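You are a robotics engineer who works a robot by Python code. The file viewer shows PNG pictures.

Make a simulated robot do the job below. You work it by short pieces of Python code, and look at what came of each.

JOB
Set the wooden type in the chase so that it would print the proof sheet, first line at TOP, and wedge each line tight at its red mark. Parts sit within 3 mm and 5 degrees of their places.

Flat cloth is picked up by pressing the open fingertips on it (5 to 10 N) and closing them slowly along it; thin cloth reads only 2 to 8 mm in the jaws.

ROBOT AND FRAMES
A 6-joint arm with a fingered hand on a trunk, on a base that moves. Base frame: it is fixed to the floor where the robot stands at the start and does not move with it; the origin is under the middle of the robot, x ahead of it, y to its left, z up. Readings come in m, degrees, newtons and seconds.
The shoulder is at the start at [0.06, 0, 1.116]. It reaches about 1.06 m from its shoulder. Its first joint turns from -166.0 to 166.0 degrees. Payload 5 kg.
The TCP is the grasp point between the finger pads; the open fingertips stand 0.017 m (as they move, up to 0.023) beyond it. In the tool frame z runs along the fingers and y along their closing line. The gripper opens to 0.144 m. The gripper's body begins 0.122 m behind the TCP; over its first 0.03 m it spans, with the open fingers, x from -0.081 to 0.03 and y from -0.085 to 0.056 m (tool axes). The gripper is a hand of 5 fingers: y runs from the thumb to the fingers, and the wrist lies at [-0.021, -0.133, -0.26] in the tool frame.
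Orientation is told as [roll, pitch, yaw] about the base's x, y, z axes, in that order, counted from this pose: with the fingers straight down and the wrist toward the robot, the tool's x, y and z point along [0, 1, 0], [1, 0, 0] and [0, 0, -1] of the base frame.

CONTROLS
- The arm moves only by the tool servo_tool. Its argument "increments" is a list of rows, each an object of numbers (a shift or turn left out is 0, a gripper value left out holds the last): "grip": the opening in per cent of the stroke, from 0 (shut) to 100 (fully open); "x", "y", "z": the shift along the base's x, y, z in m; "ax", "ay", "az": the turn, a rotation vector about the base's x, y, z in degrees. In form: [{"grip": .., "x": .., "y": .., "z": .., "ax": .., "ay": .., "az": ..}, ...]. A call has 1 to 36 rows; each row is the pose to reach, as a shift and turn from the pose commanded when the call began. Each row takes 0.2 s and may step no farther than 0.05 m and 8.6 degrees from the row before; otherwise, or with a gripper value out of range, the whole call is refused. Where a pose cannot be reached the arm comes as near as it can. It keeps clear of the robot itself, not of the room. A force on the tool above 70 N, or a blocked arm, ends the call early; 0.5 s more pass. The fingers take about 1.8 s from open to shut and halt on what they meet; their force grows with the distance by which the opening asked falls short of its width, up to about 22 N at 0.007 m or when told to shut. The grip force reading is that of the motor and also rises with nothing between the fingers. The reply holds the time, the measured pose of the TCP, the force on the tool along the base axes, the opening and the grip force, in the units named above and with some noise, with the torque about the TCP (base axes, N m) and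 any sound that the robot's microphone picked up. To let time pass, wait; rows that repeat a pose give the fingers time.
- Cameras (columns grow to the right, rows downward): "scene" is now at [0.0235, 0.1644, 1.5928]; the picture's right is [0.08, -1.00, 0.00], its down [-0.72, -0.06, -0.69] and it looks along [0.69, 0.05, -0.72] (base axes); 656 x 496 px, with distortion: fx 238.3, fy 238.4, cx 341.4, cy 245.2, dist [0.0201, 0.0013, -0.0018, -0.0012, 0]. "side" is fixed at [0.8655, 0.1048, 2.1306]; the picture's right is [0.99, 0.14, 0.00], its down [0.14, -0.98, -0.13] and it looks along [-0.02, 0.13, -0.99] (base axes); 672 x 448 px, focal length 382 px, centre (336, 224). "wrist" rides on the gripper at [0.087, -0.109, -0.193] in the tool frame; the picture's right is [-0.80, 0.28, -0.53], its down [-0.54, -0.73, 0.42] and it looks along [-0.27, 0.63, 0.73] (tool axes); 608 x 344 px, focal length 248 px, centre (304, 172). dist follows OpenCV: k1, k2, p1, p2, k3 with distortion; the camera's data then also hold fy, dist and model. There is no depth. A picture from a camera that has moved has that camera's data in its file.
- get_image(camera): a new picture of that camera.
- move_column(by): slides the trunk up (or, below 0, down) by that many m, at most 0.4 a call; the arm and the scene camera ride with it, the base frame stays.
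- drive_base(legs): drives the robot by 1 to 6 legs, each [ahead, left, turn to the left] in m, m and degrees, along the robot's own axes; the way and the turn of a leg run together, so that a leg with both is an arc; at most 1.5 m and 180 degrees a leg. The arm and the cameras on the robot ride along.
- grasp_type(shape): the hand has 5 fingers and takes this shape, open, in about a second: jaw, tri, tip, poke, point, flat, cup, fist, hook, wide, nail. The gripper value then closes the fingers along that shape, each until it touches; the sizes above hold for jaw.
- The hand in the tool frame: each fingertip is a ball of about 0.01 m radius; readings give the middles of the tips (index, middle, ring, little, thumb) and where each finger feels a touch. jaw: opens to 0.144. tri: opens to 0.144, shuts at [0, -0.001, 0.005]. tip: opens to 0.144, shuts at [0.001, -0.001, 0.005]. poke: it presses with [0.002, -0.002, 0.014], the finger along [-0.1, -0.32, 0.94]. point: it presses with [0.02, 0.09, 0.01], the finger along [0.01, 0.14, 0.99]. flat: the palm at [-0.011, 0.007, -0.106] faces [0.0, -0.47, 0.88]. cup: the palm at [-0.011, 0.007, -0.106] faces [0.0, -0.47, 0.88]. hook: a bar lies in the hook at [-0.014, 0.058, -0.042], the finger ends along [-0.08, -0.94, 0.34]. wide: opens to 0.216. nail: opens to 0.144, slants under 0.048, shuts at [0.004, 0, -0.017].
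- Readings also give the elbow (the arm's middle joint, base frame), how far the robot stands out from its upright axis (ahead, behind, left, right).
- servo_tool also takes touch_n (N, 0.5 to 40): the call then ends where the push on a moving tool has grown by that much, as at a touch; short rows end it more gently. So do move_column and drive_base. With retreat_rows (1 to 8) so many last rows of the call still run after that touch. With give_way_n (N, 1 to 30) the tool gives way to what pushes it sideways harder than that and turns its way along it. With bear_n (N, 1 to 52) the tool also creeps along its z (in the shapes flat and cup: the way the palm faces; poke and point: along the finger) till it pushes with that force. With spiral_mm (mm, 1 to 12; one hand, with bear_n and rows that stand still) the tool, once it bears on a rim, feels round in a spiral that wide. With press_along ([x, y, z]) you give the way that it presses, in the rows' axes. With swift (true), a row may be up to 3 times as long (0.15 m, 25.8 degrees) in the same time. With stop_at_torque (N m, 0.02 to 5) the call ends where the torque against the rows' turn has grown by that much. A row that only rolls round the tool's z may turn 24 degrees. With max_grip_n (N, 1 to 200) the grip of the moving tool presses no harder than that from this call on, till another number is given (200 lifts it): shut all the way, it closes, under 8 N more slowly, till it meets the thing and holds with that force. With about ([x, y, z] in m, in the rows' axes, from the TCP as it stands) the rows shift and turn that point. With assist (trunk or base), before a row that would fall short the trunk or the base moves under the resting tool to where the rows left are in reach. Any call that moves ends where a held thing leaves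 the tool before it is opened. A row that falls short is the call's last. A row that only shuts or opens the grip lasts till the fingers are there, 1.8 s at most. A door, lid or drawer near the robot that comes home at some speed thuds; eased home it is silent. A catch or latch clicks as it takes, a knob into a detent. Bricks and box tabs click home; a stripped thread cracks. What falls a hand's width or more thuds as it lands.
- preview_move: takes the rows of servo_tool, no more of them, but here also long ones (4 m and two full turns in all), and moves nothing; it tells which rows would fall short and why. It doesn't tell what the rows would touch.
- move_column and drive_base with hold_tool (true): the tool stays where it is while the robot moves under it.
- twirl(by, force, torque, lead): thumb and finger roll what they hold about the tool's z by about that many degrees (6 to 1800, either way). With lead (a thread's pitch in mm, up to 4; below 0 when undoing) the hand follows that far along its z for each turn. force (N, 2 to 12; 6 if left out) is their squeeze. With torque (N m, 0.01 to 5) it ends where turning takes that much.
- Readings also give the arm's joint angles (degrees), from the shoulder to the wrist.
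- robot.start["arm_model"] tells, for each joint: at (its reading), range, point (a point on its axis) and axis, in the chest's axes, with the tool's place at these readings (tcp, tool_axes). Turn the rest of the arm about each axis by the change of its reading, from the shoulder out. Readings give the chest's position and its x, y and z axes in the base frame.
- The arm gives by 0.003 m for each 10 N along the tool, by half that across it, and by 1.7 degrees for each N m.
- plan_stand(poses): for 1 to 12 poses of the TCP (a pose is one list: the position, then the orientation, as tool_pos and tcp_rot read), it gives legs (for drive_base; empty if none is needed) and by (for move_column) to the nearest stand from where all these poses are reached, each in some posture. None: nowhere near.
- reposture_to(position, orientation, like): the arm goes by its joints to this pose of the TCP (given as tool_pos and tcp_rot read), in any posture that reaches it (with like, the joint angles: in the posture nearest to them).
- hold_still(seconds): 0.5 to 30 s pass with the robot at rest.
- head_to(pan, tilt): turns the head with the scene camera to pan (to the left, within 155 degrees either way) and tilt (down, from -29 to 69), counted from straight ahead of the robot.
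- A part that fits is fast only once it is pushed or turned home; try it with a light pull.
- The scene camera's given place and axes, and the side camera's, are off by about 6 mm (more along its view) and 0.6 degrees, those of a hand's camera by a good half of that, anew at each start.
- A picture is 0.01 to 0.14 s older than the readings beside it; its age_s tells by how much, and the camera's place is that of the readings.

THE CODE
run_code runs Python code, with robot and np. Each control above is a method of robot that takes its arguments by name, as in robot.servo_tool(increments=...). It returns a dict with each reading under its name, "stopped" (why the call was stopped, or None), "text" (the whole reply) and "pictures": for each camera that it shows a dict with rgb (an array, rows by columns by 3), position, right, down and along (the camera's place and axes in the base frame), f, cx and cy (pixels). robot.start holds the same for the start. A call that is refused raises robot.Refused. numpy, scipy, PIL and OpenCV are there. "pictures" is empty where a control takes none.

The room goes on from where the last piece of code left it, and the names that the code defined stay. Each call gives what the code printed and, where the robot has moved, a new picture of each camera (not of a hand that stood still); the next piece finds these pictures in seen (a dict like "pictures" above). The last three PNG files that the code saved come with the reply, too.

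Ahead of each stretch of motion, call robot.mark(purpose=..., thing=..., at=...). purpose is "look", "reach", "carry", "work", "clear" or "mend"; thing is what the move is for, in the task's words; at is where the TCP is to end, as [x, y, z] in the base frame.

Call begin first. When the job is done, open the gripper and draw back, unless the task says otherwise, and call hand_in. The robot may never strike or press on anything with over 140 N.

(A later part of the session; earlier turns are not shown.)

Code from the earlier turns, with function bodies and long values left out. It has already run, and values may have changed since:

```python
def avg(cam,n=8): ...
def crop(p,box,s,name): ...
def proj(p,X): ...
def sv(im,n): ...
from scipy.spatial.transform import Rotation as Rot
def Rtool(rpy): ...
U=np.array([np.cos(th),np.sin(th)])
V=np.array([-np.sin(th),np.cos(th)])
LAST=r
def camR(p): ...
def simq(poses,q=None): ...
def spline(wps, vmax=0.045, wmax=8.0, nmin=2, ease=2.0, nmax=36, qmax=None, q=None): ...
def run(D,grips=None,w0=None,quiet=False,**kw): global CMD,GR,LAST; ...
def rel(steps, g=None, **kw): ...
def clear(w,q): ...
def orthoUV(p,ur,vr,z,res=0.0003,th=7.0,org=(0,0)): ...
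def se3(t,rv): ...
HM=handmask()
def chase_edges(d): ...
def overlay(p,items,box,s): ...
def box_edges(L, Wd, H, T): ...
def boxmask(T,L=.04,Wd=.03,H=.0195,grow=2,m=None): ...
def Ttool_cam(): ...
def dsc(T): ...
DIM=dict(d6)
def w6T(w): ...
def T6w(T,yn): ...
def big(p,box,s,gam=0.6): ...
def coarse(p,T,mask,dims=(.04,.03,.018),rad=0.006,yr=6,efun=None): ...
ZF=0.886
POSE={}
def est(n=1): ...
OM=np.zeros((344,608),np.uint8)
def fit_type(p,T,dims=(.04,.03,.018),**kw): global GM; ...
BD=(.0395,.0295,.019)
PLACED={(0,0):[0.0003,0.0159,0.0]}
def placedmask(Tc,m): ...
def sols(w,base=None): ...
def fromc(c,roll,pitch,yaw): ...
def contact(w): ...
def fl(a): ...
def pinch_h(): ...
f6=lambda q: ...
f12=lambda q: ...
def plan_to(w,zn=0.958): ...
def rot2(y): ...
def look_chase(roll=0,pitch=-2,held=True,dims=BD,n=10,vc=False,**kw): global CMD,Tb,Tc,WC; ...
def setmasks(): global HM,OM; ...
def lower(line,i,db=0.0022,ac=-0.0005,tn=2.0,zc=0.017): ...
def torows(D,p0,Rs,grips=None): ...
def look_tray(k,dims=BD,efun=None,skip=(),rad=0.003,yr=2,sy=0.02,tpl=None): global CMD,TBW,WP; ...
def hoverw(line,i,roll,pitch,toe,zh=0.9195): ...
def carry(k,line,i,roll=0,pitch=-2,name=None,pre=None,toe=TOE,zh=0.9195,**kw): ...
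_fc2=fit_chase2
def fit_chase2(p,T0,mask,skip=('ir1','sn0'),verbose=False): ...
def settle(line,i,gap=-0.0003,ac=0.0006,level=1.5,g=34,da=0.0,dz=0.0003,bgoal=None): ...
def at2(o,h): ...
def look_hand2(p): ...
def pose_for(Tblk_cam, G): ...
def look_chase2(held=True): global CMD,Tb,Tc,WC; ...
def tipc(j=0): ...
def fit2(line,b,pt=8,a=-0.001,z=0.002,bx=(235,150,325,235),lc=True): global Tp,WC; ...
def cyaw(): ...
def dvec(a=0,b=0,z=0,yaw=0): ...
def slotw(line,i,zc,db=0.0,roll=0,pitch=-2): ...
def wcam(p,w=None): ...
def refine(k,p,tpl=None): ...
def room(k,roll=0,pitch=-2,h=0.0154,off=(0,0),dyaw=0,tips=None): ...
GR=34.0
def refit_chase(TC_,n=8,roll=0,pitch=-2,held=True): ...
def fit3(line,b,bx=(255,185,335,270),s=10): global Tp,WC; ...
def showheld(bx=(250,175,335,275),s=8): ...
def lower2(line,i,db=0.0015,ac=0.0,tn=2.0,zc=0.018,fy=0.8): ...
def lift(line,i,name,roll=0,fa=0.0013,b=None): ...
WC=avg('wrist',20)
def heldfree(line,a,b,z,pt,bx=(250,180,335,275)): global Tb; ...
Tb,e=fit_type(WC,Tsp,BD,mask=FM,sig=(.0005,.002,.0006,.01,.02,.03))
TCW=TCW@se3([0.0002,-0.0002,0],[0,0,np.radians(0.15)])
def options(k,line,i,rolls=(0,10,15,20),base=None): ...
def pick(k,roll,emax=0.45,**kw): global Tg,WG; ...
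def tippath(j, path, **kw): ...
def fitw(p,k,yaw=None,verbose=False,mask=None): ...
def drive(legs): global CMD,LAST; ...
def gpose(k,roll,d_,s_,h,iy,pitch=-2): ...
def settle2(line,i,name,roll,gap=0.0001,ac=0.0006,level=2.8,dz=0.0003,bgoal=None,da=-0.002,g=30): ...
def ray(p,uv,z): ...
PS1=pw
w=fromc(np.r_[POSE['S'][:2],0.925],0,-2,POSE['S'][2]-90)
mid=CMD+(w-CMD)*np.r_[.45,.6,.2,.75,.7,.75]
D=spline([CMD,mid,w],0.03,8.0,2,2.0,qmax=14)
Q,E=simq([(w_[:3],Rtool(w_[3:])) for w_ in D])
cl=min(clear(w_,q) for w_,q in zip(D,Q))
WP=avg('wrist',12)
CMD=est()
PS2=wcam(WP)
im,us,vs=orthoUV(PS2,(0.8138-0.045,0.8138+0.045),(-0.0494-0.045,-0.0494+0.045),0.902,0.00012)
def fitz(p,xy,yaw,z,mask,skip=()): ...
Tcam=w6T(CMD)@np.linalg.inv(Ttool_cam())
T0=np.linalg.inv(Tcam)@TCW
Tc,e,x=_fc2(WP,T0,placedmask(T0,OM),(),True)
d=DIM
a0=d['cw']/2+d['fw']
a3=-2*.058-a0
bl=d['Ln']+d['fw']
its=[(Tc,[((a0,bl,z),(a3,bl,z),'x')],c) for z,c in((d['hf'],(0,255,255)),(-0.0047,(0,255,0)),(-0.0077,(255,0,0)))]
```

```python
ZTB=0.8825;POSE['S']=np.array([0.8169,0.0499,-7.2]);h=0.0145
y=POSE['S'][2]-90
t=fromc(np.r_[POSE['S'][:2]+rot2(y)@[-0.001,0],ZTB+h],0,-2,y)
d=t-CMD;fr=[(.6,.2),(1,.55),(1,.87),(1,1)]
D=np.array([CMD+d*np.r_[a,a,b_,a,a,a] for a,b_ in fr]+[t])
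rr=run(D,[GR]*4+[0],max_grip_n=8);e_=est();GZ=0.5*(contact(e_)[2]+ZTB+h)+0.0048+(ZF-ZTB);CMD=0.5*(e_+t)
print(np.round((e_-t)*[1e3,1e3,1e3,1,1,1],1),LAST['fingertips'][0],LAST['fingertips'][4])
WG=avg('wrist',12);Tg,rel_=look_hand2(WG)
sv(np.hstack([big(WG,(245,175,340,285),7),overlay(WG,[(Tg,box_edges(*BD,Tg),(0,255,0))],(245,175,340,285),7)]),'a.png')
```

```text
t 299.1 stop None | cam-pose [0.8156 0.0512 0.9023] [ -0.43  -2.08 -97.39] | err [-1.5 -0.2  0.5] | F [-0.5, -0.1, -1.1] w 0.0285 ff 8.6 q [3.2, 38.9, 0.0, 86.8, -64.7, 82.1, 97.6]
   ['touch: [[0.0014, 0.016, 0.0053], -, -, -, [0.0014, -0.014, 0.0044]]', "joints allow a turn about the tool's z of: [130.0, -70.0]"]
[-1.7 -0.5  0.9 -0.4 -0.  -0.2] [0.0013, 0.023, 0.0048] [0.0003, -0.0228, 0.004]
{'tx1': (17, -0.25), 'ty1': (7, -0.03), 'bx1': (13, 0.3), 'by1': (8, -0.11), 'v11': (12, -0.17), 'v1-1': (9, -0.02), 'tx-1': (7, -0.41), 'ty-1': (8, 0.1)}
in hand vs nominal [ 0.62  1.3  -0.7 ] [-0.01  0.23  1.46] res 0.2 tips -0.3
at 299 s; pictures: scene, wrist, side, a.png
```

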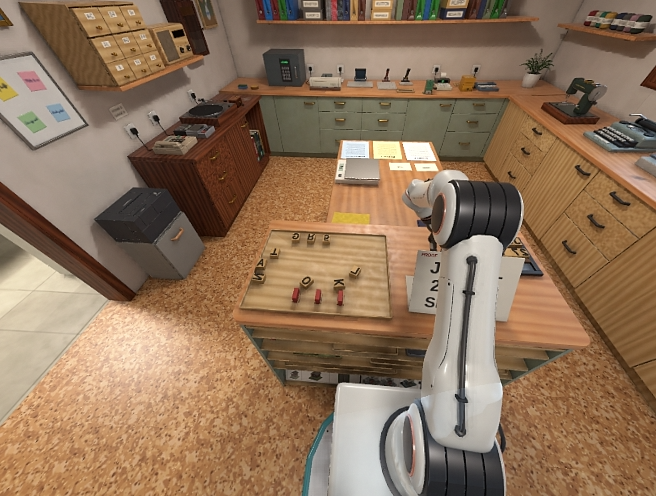

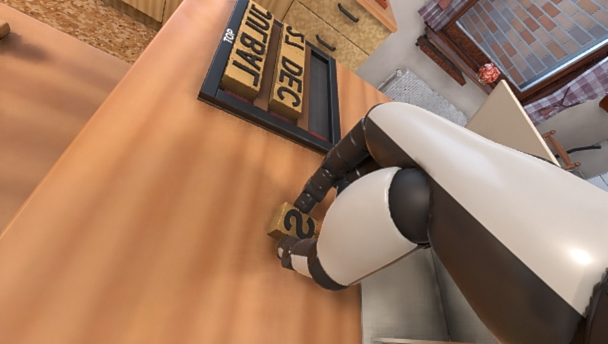

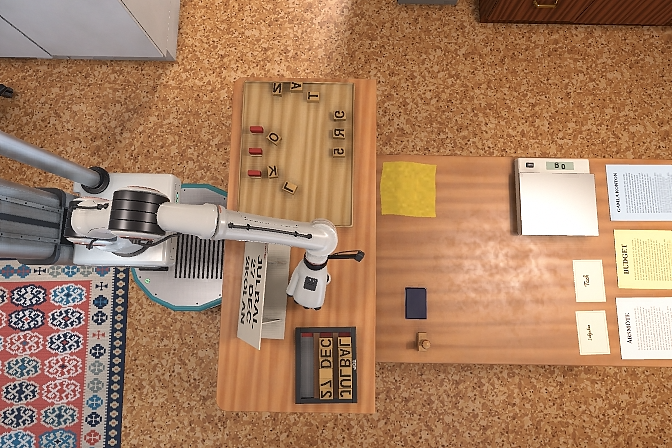

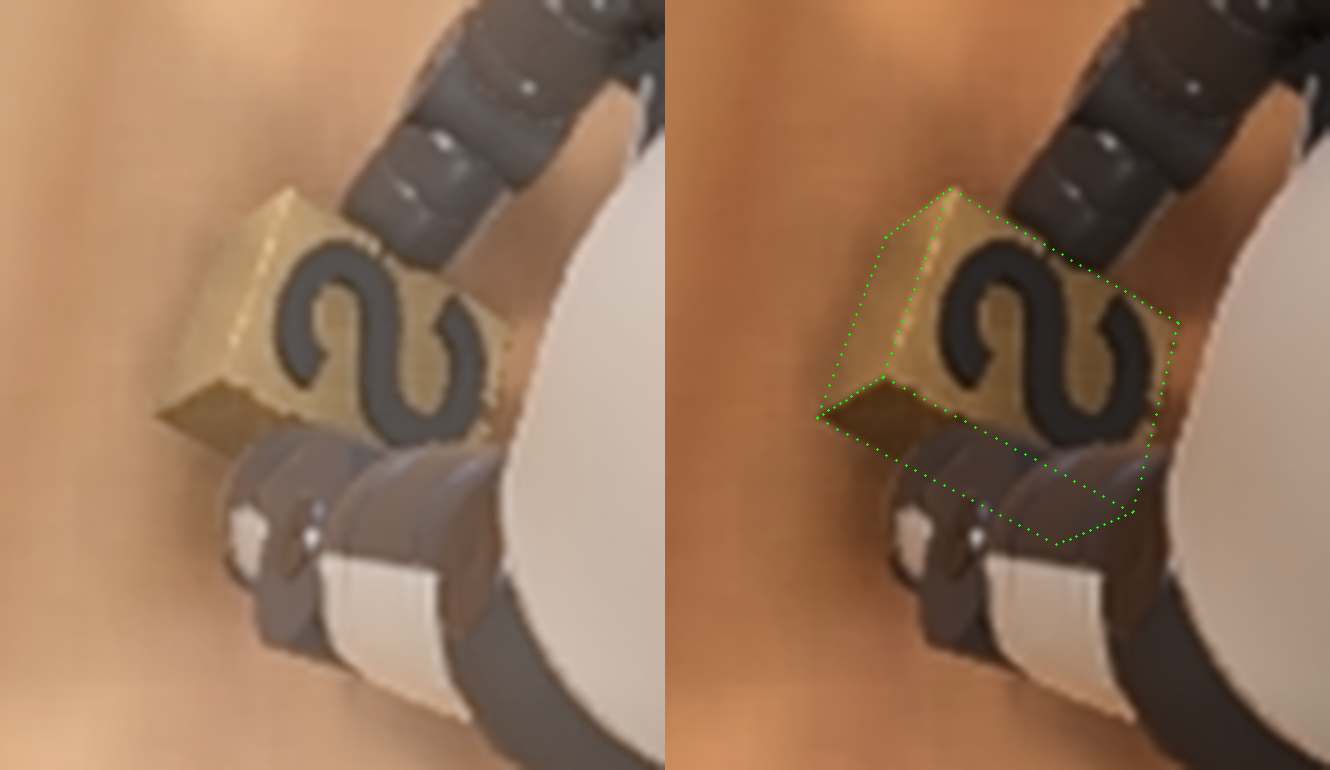

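```python
TCW_A=TCW.copy();TCW_B=TCW@se3([0.0038,0.0008,-0.0005],[0,0,0])
def poseT(Tgoal,Tcam_obj,yawnear):
    return T6w(Tgoal@np.linalg.inv(Tcam_obj)@Ttool_cam(),yawnear)
w=poseT(TCW_B@se3([-0.116,0.0185,0.0135],[0,0,0]),Tg,-85);print(w)
wps=[CMD+[0,0,0.025,0,0,0],CMD+(w-CMD)*np.r_[.5,.5,0,.5,.5,.6]+[0,0,0.04,0,0,0],w+dvec(0,0.03,0.014),w]
D=spline([CMD]+wps,0.035,8.0,2,2.0,qmax=14)
Q,E=simq([(w_[:3],Rtool(w_[3:])) for w_ in D]);cl=min(clear(w_,q) for w_,q in zip(D,Q));print(len(D),E.max(),cl,np.round(Q[-1]))
assert E.max()<0.002 and cl[0]>0.025
robot.mark(purpose='carry',thing='type S',at=fl(w[:3]-[0,0,0.009]))
rr=run(D);assert not rr['stopped']
def lookB(held=True,bx=(225,160,345,290)):
    global TCW,WC,Tc,Tb,CMD
    TCW=TCW_B
    try:
        WC=avg('wrist',16);CMD=est();T0=np.linalg.inv(w6T(CMD)@np.linalg.inv(Ttool_cam()))@TCW
        m=placedmask(T0,boxmask(Tg,H=.022,m=HM))
        Tc,e,x=_fc2(WC,T0,m,('ol','of'),True);print('chase res %.2f'%e,'vs known',np.round(x[:3]*1e3,2),np.round(np.degrees(x[3:]),2))
        it=[(Tc,chase_edges(DIM),(0,255,255))]
        if held:
            Tb,_=look_hand2(WC);print('held in chase',*dsc(np.linalg.inv(Tc)@Tb));it.append((Tb,box_edges(*BD,Tb),(0,255,0)))
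        print(pinch_h(),tipc(0),tipc(4))
        sv(np.hstack([big(WC,bx,7),overlay(WC,it,bx,7)]),'a.png')
    finally: TCW=TCW_A
lookB()
```

```text
[  0.831   -0.2583   0.9201   0.2294  -1.9821 -82.8894]
12 9.618624355789139e-05 (np.float64(0.05409559410855862), 'fing') [ 32.  43.  77. -61.  55.  72.]
t 302.6 stop None | cam-pose [ 0.8286 -0.2568  0.9192] [  0.23  -1.89 -83.04] | err [-2.4  1.5 -0.9] | F [0.1, -0.7, -0.3] w 0.0284 ff 7.8 q [31.9, 42.9, 0.0, 77.1, -60.9, 55.0, 72.0]
   ['touch: [[0.0013, 0.0164, 0.0056], -, -, -, [0.0008, -0.0141, 0.0047]]', "joints allow a turn about the tool's z of: [50.0, -40.0]"]
{'or': (46, 0.14), 'sf0': (10, -0.03), 'sr0': (3, 0.11), 'sn1': (19, -0.25), 'sr1': (4, -0.27), 'in': (15, 0.25), 'on': (15, -0.01)}
chase res 0.18 vs known [-1.6   1.21  1.47] [-0.12  0.15 -0.07]
{'tx1': (17, -0.1), 'ty1': (7, 0.23), 'bx1': (19, -0.25), 'by1': (7, -0.2), 'v11': (12, -0.11), 'v1-1': (12, 0.05), 'tx-1': (12, 0.19), 'ty-1': (2, -0.45)}
in hand vs nominal [1.23 1.44 0.24] [-0.31 -0.    2.13] res 0.17 tips -0.3
held in chase [-115.59   19.32   12.56] [-0.01 -0.38  0.57]
[-116.949    17.8505   26.2478] [-116.2729   -4.8366   26.9235] [-116.0175   40.9772   26.3685]
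at 303 s; pictures: scene, wrist, side, a.png
```

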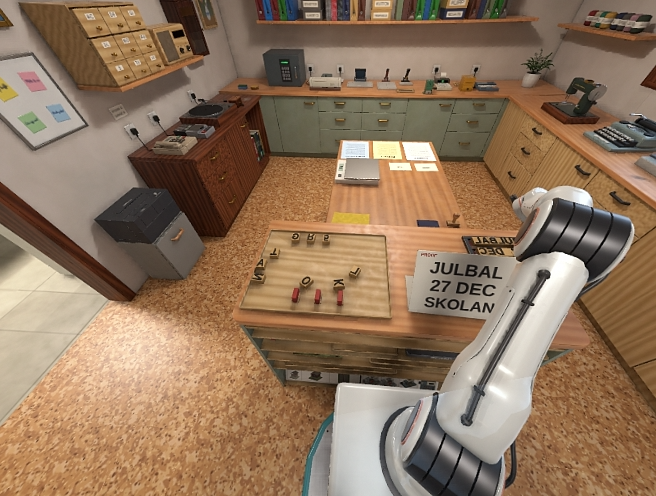

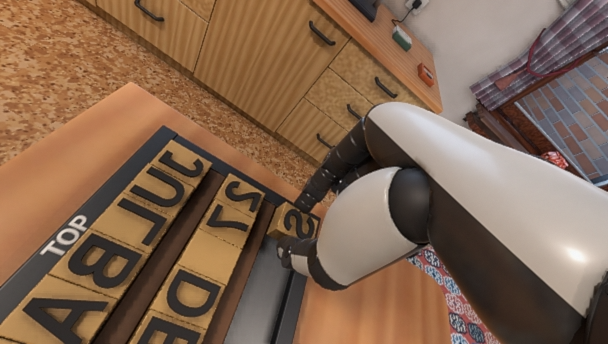

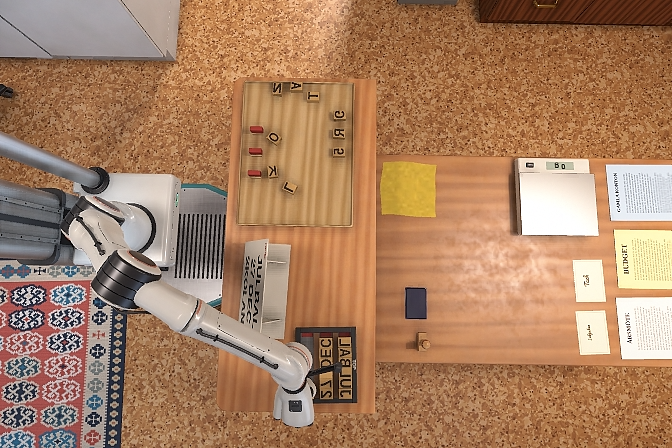

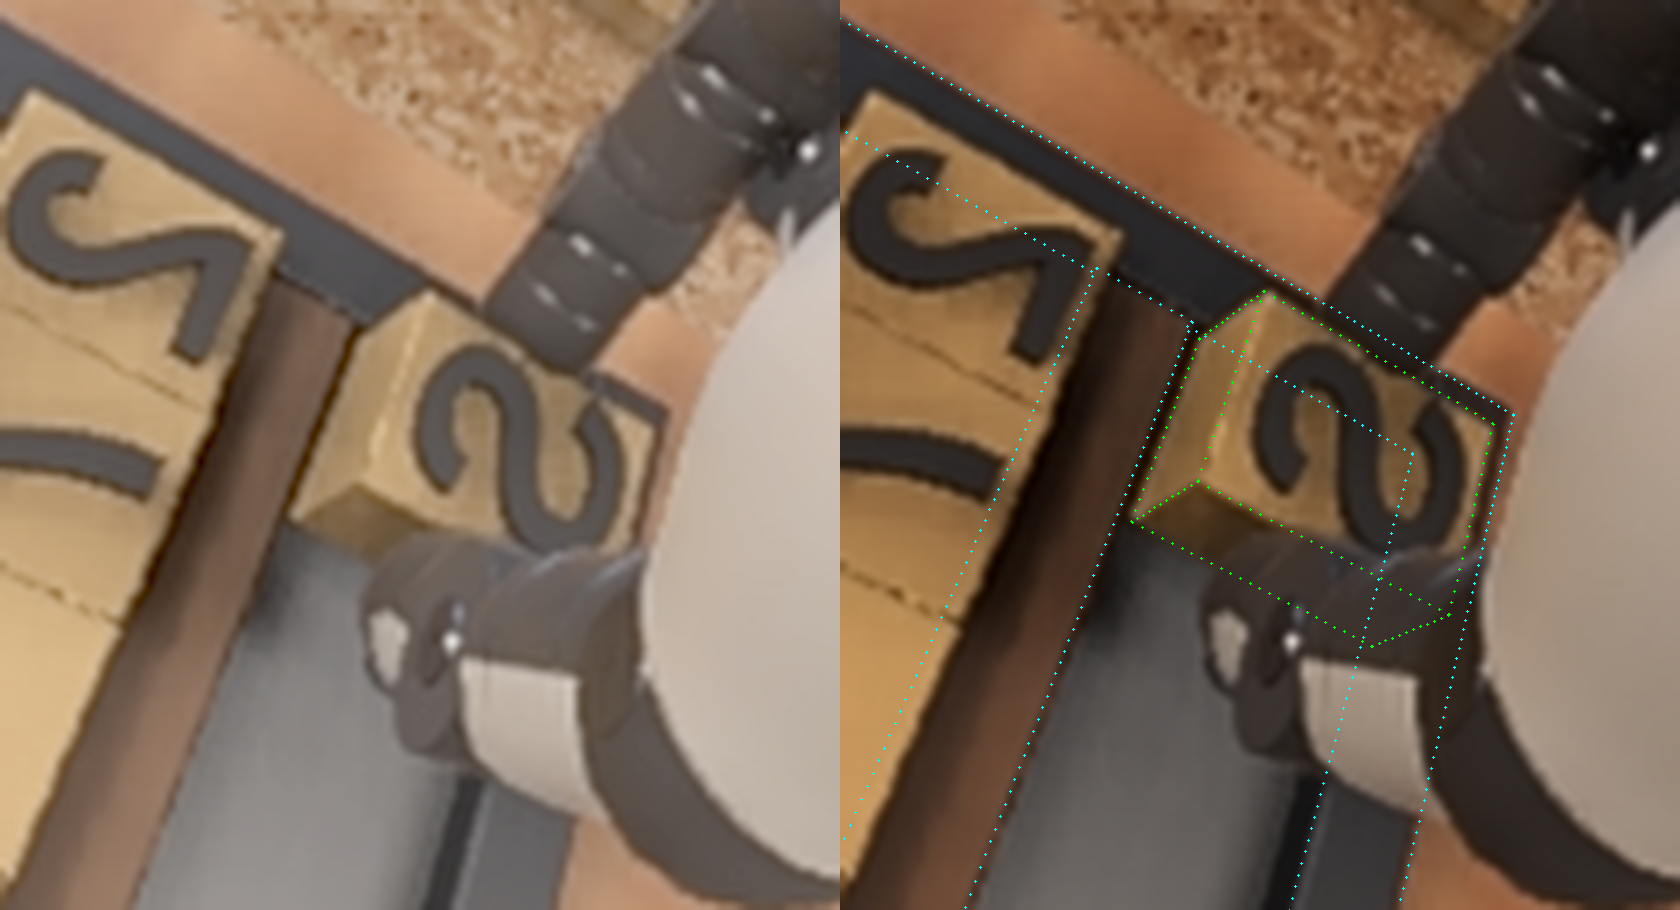

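```python
rel([dvec(-0.0008,-0.0016,-0.0015,-0.4),dvec(-0.0008,-0.0022,-0.003,-0.5)])
lookB()
```

```text
t 303.5 stop None | cam-pose [ 0.8285 -0.259   0.9175] [  0.1   -1.83 -83.65] | err [ 0.1 -0.   0.8] | F [0.3, 0.0, 0.0] w 0.0285 ff 7.8 q [32.1, 43.5, 0.0, 76.6, -61.0, 55.3, 72.2]
   ['touch: [[0.0015, 0.0159, 0.0046], -, -, -, [0.001, -0.0138, 0.0042]]', "joints allow a turn about the tool's z of: [50.0, -40.0]"]
{'or': (46, 0.11), 'sf0': (9, -0.11), 'sr0': (3, 0.07), 'sn1': (18, -0.3), 'sr1': (3, -0.27), 'in': (15, 0.26), 'on': (14, -0.02)}
chase res 0.17 vs known [-1.81  0.85  1.93] [-0.1   0.15 -0.1 ]
{'tx1': (18, -0.02), 'ty1': (7, 0.14), 'bx1': (19, -0.06), 'by1': (8, -0.01), 'v11': (12, -0.1), 'v1-1': (12, 0.06), 'tx-1': (1, 0.43), 'ty-1': (4, -0.44)}
in hand vs nominal [1.42 1.6  0.12] [-0.25 -0.08  1.19] res 0.09 tips -0.6
held in chase [-115.83   17.41    9.63] [ 0.03 -0.33 -0.87]
[-117.3611   15.8014   23.4369] [-116.8791   -6.8904   24.119 ] [-116.0004   39.7022   23.2246]
at 303 s; pictures: scene, wrist, side, a.png
```

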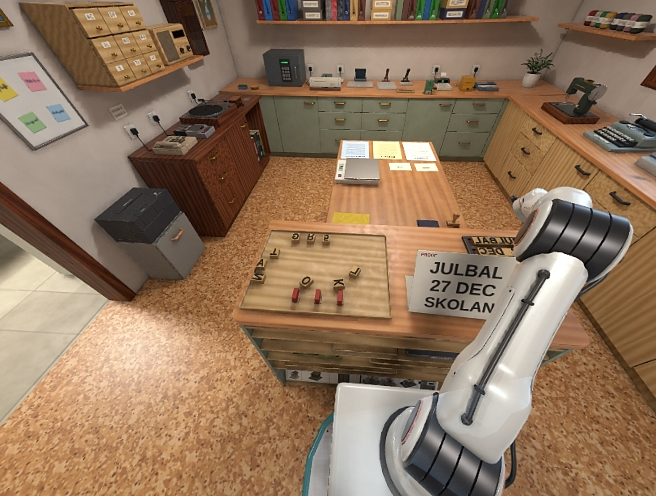

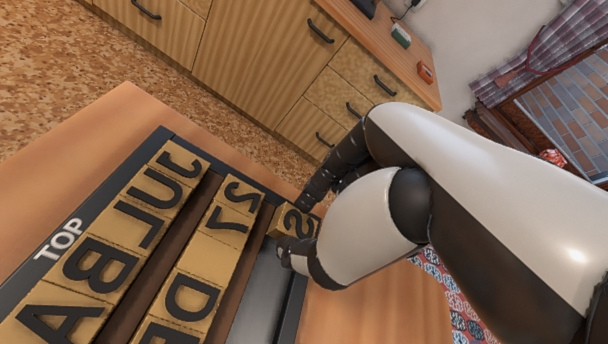

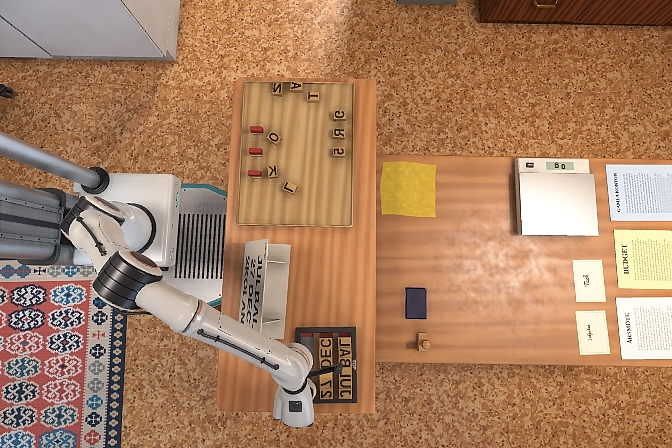

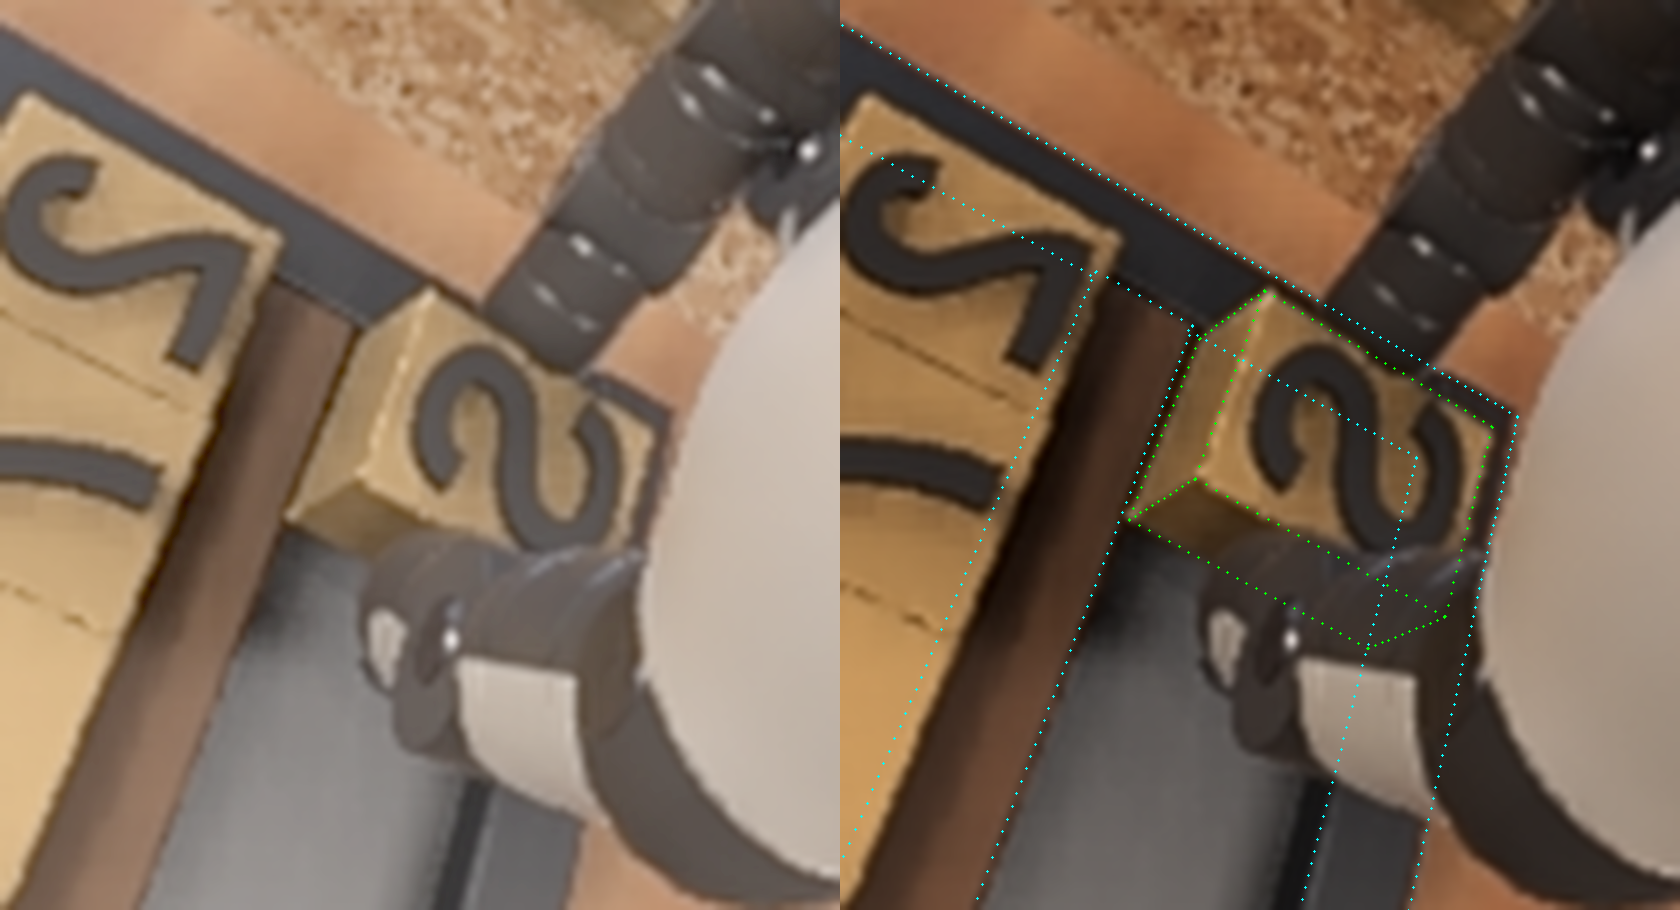

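```python
rel([dvec(-0.0005,-0.0006,z,0.6) for z in(-0.0003,-0.0014,-0.0025,-0.0036,-0.0047,-0.0058,-0.007)],touch_n=2.0)
lookB()
```

```text
t 305.3 stop stopped in row 7: the force on the tool changed by as much as was asked; the commanded pose now lies on the row's line, as far along as the tool got | cam-pose [ 0.8283 -0.2618  0.9144] [  0.12  -1.78 -83.05] | err [ 0. -2.  4.] | F [-0.6, -0.1, -0.6] w 0.0286 ff 8.0 q [32.2, 43.6, 0.0, 76.8, -60.9, 54.5, 72.1]
   ['touch: [[0.0005, 0.0167, 0.0048], -, -, -, [0.0008, -0.0142, 0.0043]]', "joints allow a turn about the tool's z of: [50.0, -40.0]", "stopped in row 7: the force on the tool changed by as much as was asked; the commanded pose now lies on the row's line, as far along as the tool got"]
{'or': (46, 0.14), 'sf0': (36, -0.06), 'sr0': (3, 0.02), 'sn1': (27, 0.45), 'sr1': (3, -0.24), 'in': (14, 0.07), 'on': (14, -0.07)}
chase res 0.13 vs known [-2.63 -1.36  0.73] [-0.17  0.09 -0.1 ]
{'tx1': (17, 0.17), 'ty1': (7, 0.15), 'bx1': (19, -0.16), 'by1': (8, 0.14), 'v11': (12, -0.04), 'v1-1': (10, 0.13), 'ty-1': (3, -0.48)}
in hand vs nominal [1.51 1.14 0.26] [-0.19 -0.58  1.18] res 0.15 tips -0.6
held in chase [-115.04   17.4     8.3 ] [ 0.23 -0.75 -0.37]
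[-116.6242   16.2043   21.9663] [-115.938    -6.4838   22.5956] [-115.478    40.1168   21.8071]
at 305 s; pictures: scene, wrist, side, a.png
```

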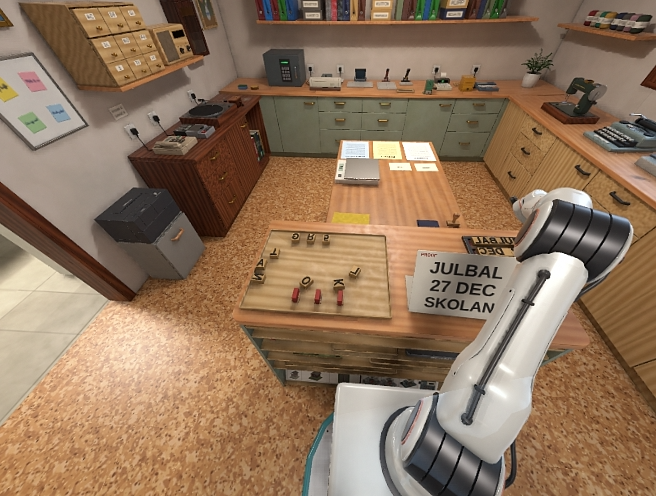

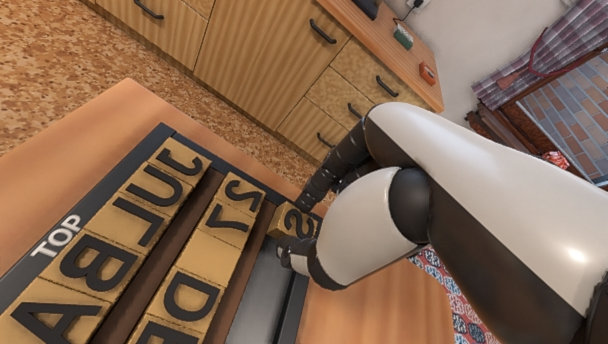

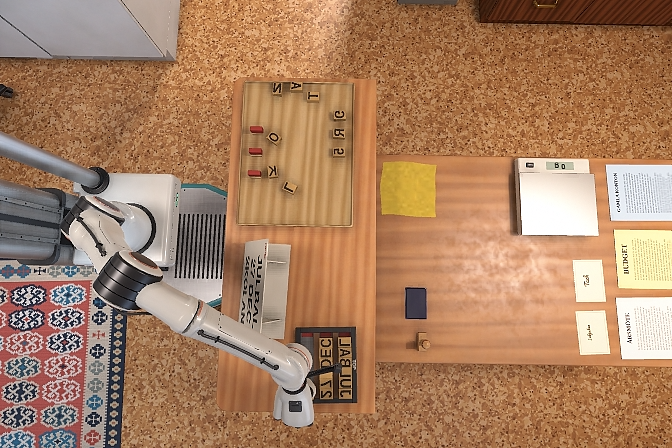

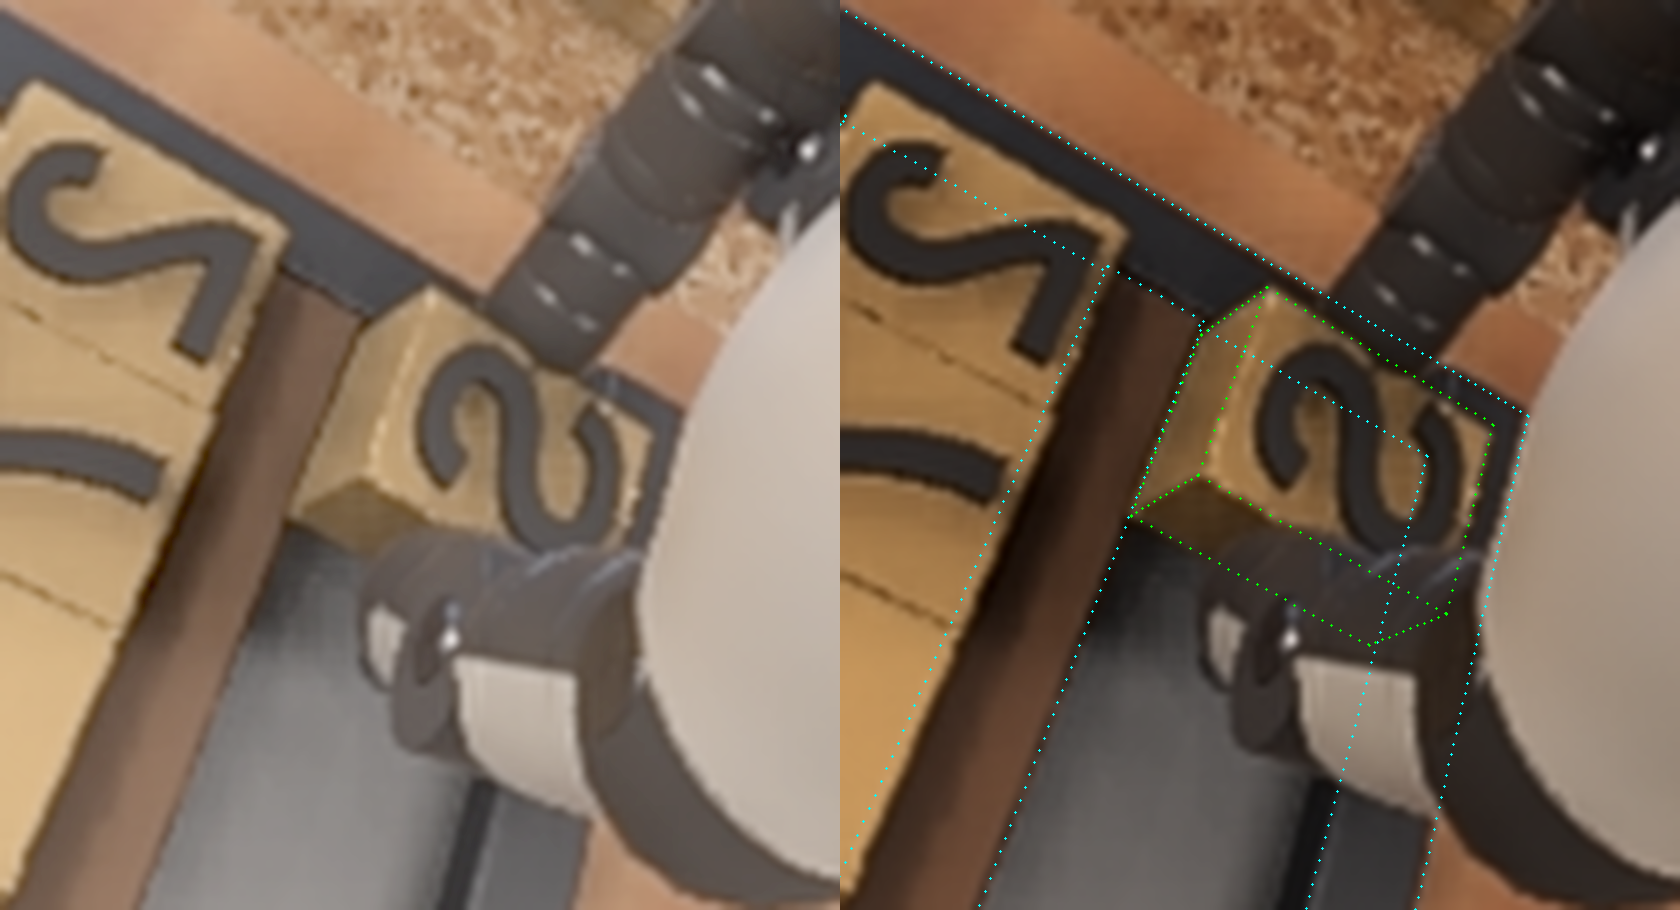

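```python
rel([dvec(-0.0011,-0.0005,z,0.2) for z in(0.0005,-0.0005,-0.0015,-0.0025,-0.0035,-0.0045,-0.0056)],touch_n=2.0)
lookB()
```

```text
t 307.0 stop stopped in row 6: the force on the tool changed by as much as was asked; the commanded pose now lies on the row's line, as far along as the tool got | cam-pose [ 0.8281 -0.2606  0.9136] [ -0.04  -1.85 -83.03] | err [0.3 1.  4.5] | F [0.5, 0.0, -0.6] w 0.0286 ff 7.7 q [32.3, 43.6, 0.0, 77.0, -61.0, 54.4, 72.3]
   ['touch: [[0.0012, 0.0158, 0.0048], -, -, -, [0.0012, -0.0144, 0.0037]]', "joints allow a turn about the tool's z of: [50.0, -40.0]", "stopped in row 6: the force on the tool changed by as much as was asked; the commanded pose now lies on the row's line, as far along as the tool got"]
{'or': (47, 0.21), 'sf0': (18, -0.03), 'sr0': (2, 0.02), 'sn1': (27, 0.45), 'sr1': (4, -0.24), 'in': (14, 0.06), 'on': (14, -0.05)}
chase res 0.16 vs known [-2.45 -0.58  0.48] [-0.17  0.08  0.  ]
{'tx1': (18, 0.22), 'ty1': (7, 0.09), 'bx1': (19, -0.15), 'by1': (8, 0.17), 'v11': (12, -0.0), 'v1-1': (12, 0.1), 'ty-1': (2, -0.4)}
in hand vs nominal [1.49 1.14 0.16] [-0.07 -0.51  1.51] res 0.16 tips -0.6
held in chase [-116.08   16.94    6.74] [ 0.32 -0.58 -0.13]
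[-117.6231   15.7437   20.5161] [-116.9707   -6.9452   21.1549] [-116.4403   39.6542   20.3433]
at 307 s; pictures: scene, wrist, side, a.png
```

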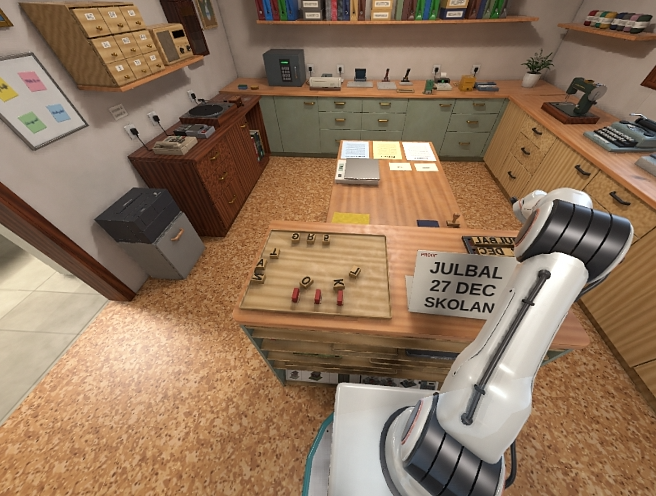

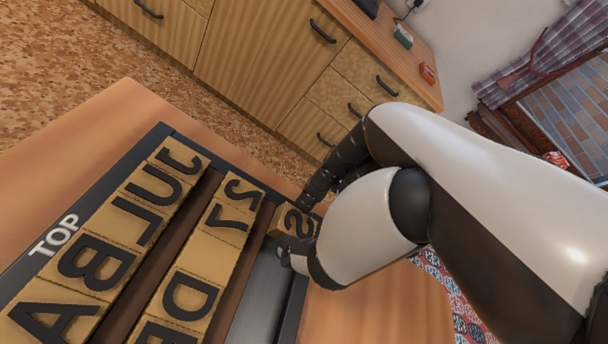

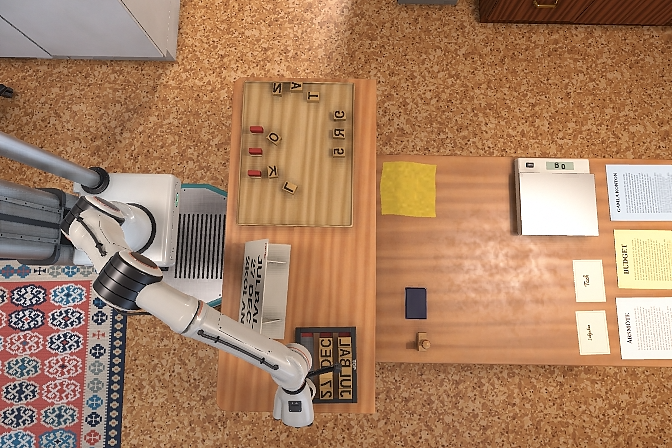

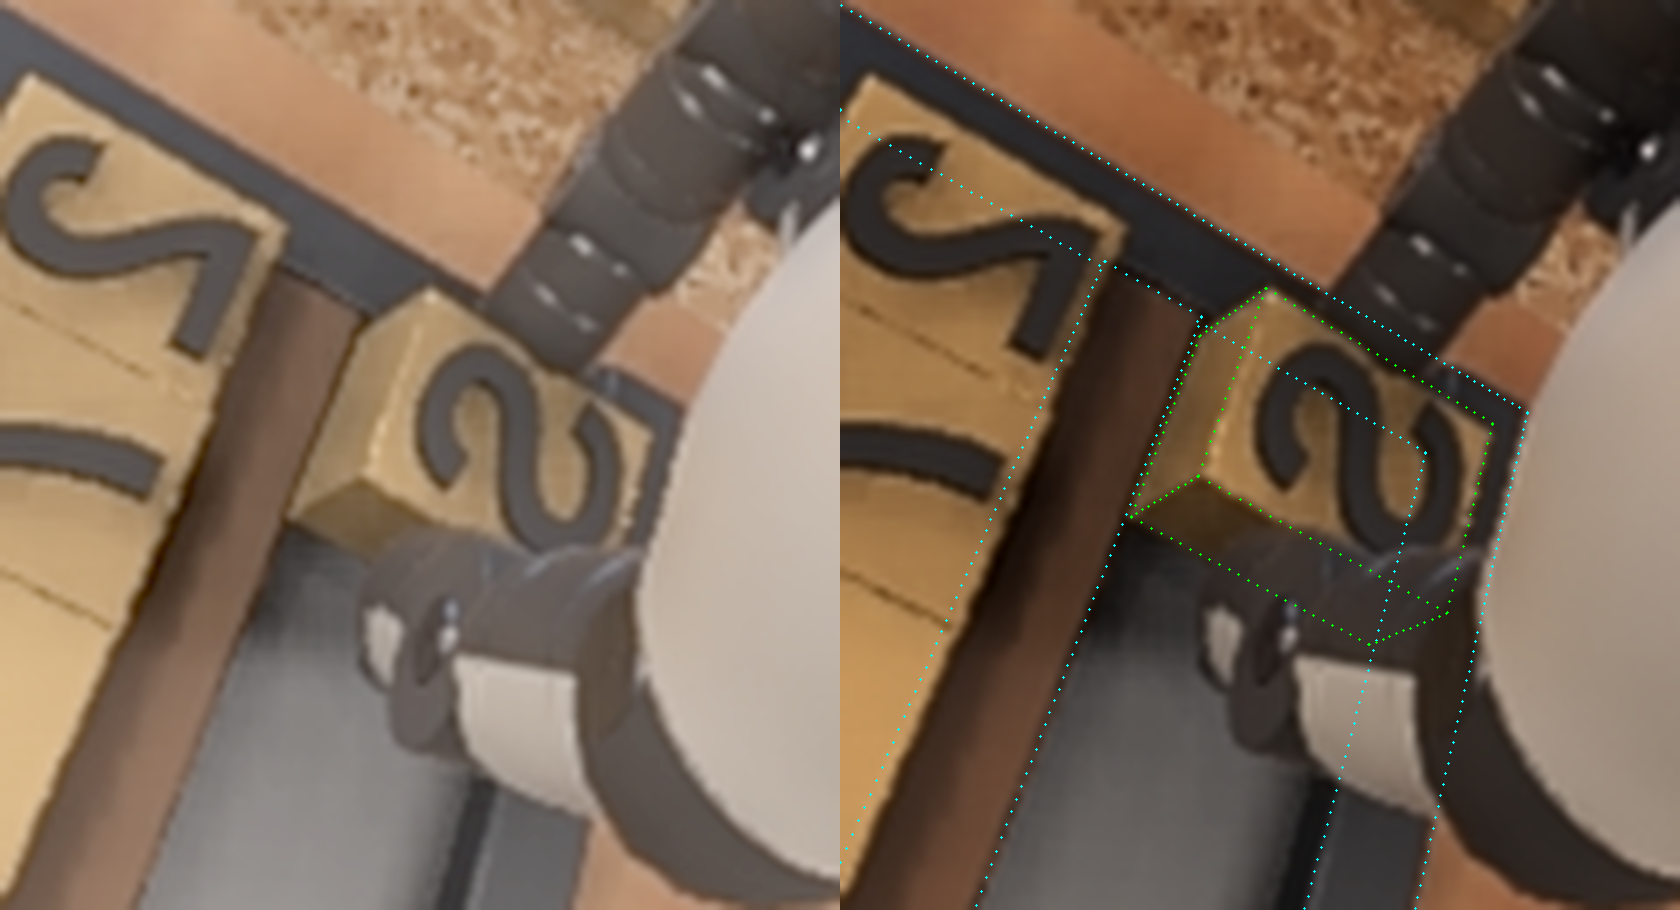

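```python
W_prev=WC
rel([dvec(-0.0002,0,z,0.1) for z in(-0.0012,-0.0025,-0.0025,-0.0025)])
print(LAST['wrist_torque'])
lookB()
```

```text
t 308.5 stop None | cam-pose [ 0.8275 -0.2624  0.9124] [  0.07  -1.94 -82.46] | err [-0.3 -1.6  1.9] | F [1.2, -0.4, 1.7] w 0.0286 ff 8.0 q [32.4, 43.6, 0.0, 77.3, -61.0, 53.6, 72.4]
   ['mean force: [0.36, 0.06, 0.72]', 'touch: [[0.0028, 0.0186, 0.0074], -, -, -, [0.0006, -0.014, 0.0046]]', "joints allow a turn about the tool's z of: [50.0, -30.0]"]
[-0.01, -0.04, 0.03]
{'or': (47, 0.18), 'sf0': (25, -0.09), 'sr0': (2, 0.01), 'sn1': (27, 0.45), 'sr1': (4, -0.18), 'in': (15, 0.08), 'on': (14, -0.06)}
chase res 0.15 vs known [-2.54 -1.33  1.08] [-0.15  0.08 -0.01]
{'tx1': (19, 0.23), 'ty1': (7, 0.08), 'bx1': (19, -0.13), 'by1': (7, 0.11), 'v11': (12, -0.04), 'v1-1': (12, 0.17), 'ty-1': (2, -0.51)}
in hand vs nominal [1.36 1.09 0.18] [-0.19 -0.68  1.73] res 0.17 tips -0.6
held in chase [-116.26   16.38    5.29] [ 0.08 -0.81  0.73]
[-117.6692   15.249    19.0495] [-116.7655   -7.4299   19.7354] [-116.7518   39.1708   18.8292]
at 308 s; pictures: scene, wrist, side, a.png
```

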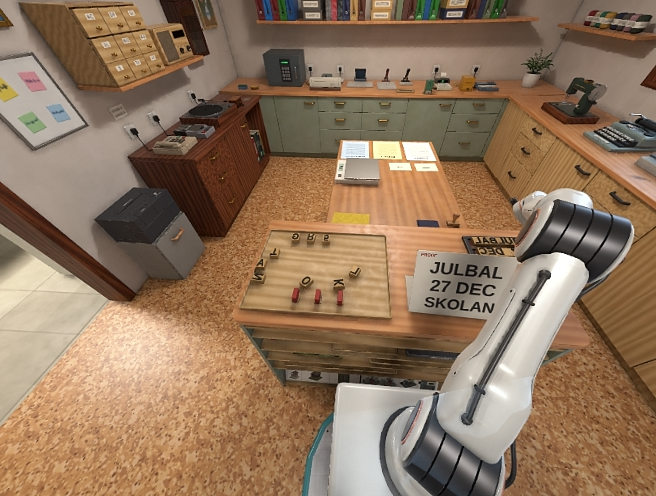

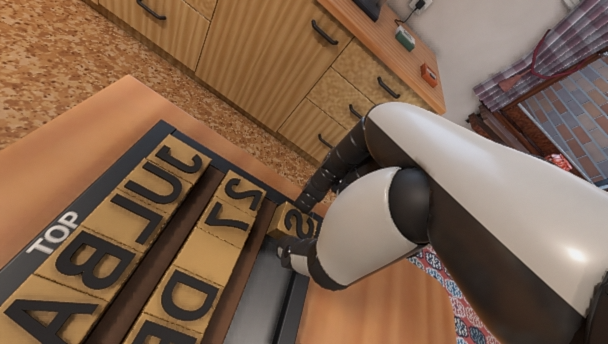

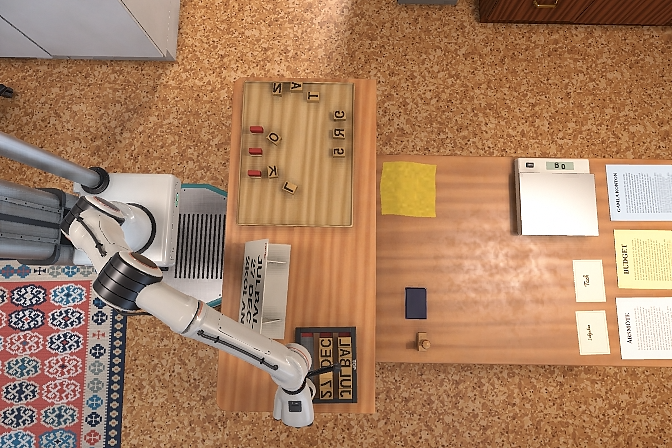

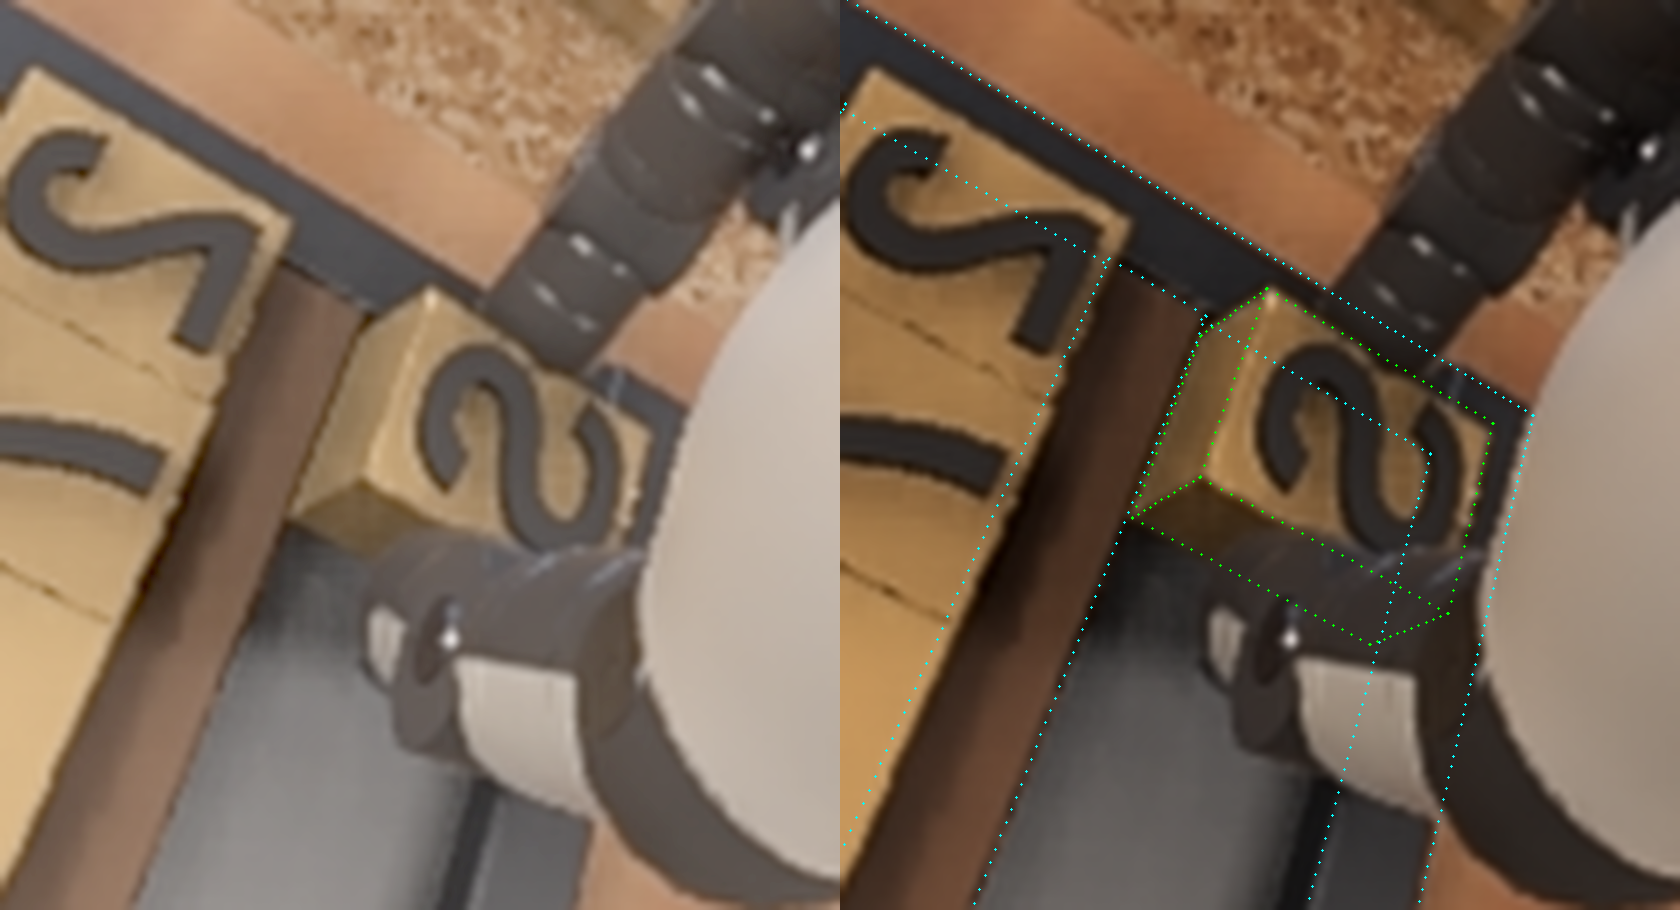

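```python
rel([dvec(0,-0.0012,0.0004,-0.4),dvec(0,-0.0012,0.0004,-0.4)],[0,27])
PLACED[2,0]=[-0.116,0.0151,0]
lookB(False)
TCW=TCW_B;fit2(2,0.0151,lc=False,bx=(245,175,335,260));TCW=TCW_A
```

```text
t 310.1 stop None | cam-pose [ 0.8276 -0.2617  0.9102] [  0.03  -1.81 -83.02] | err [-0.7  1.5 -2.3] | F [-0.8, 0.3, 0.5] w 0.0405 ff 0.0 q [32.5, 43.9, 0.0, 76.9, -61.0, 54.1, 72.4]
   ["joints allow a turn about the tool's z of: [50.0, -40.0]"]
{'or': (47, 0.08), 'sf0': (1, -0.32), 'sr0': (3, -0.01), 'sn1': (23, -0.05), 'sr1': (3, -0.11), 'in': (14, 0.18), 'on': (13, -0.02)}
chase res 0.15 vs known [-1.64  0.87  1.12] [-0.13  0.14 -0.12]
[-118.8751   13.0879   17.0475] [-119.9282  -16.2584   17.6862] [-118.489    43.8456   17.5677]
(array([-117.31,   14.57,   -1.52]), array([-1.06,  2.44,  0.26])) 0.1721283380772815
(array([-117.29,   16.1 ,    1.5 ]), array([-1.2 ,  4.63, -1.07])) 0.27021604845639174
{'farbot': array([-97.4,  15.7,  -0.1]), 'nearbot': array([-137.2,   16.5,    3.1]), 'fartop': array([-95.8,  16.1,  18.8]), 'neartop': array([-135.7,   16.8,   22. ])}
tip [-119.9282  -16.2584   17.6862] [-118.489    43.8456   17.5677]
at 310 s; pictures: scene, wrist, side, a.png
```

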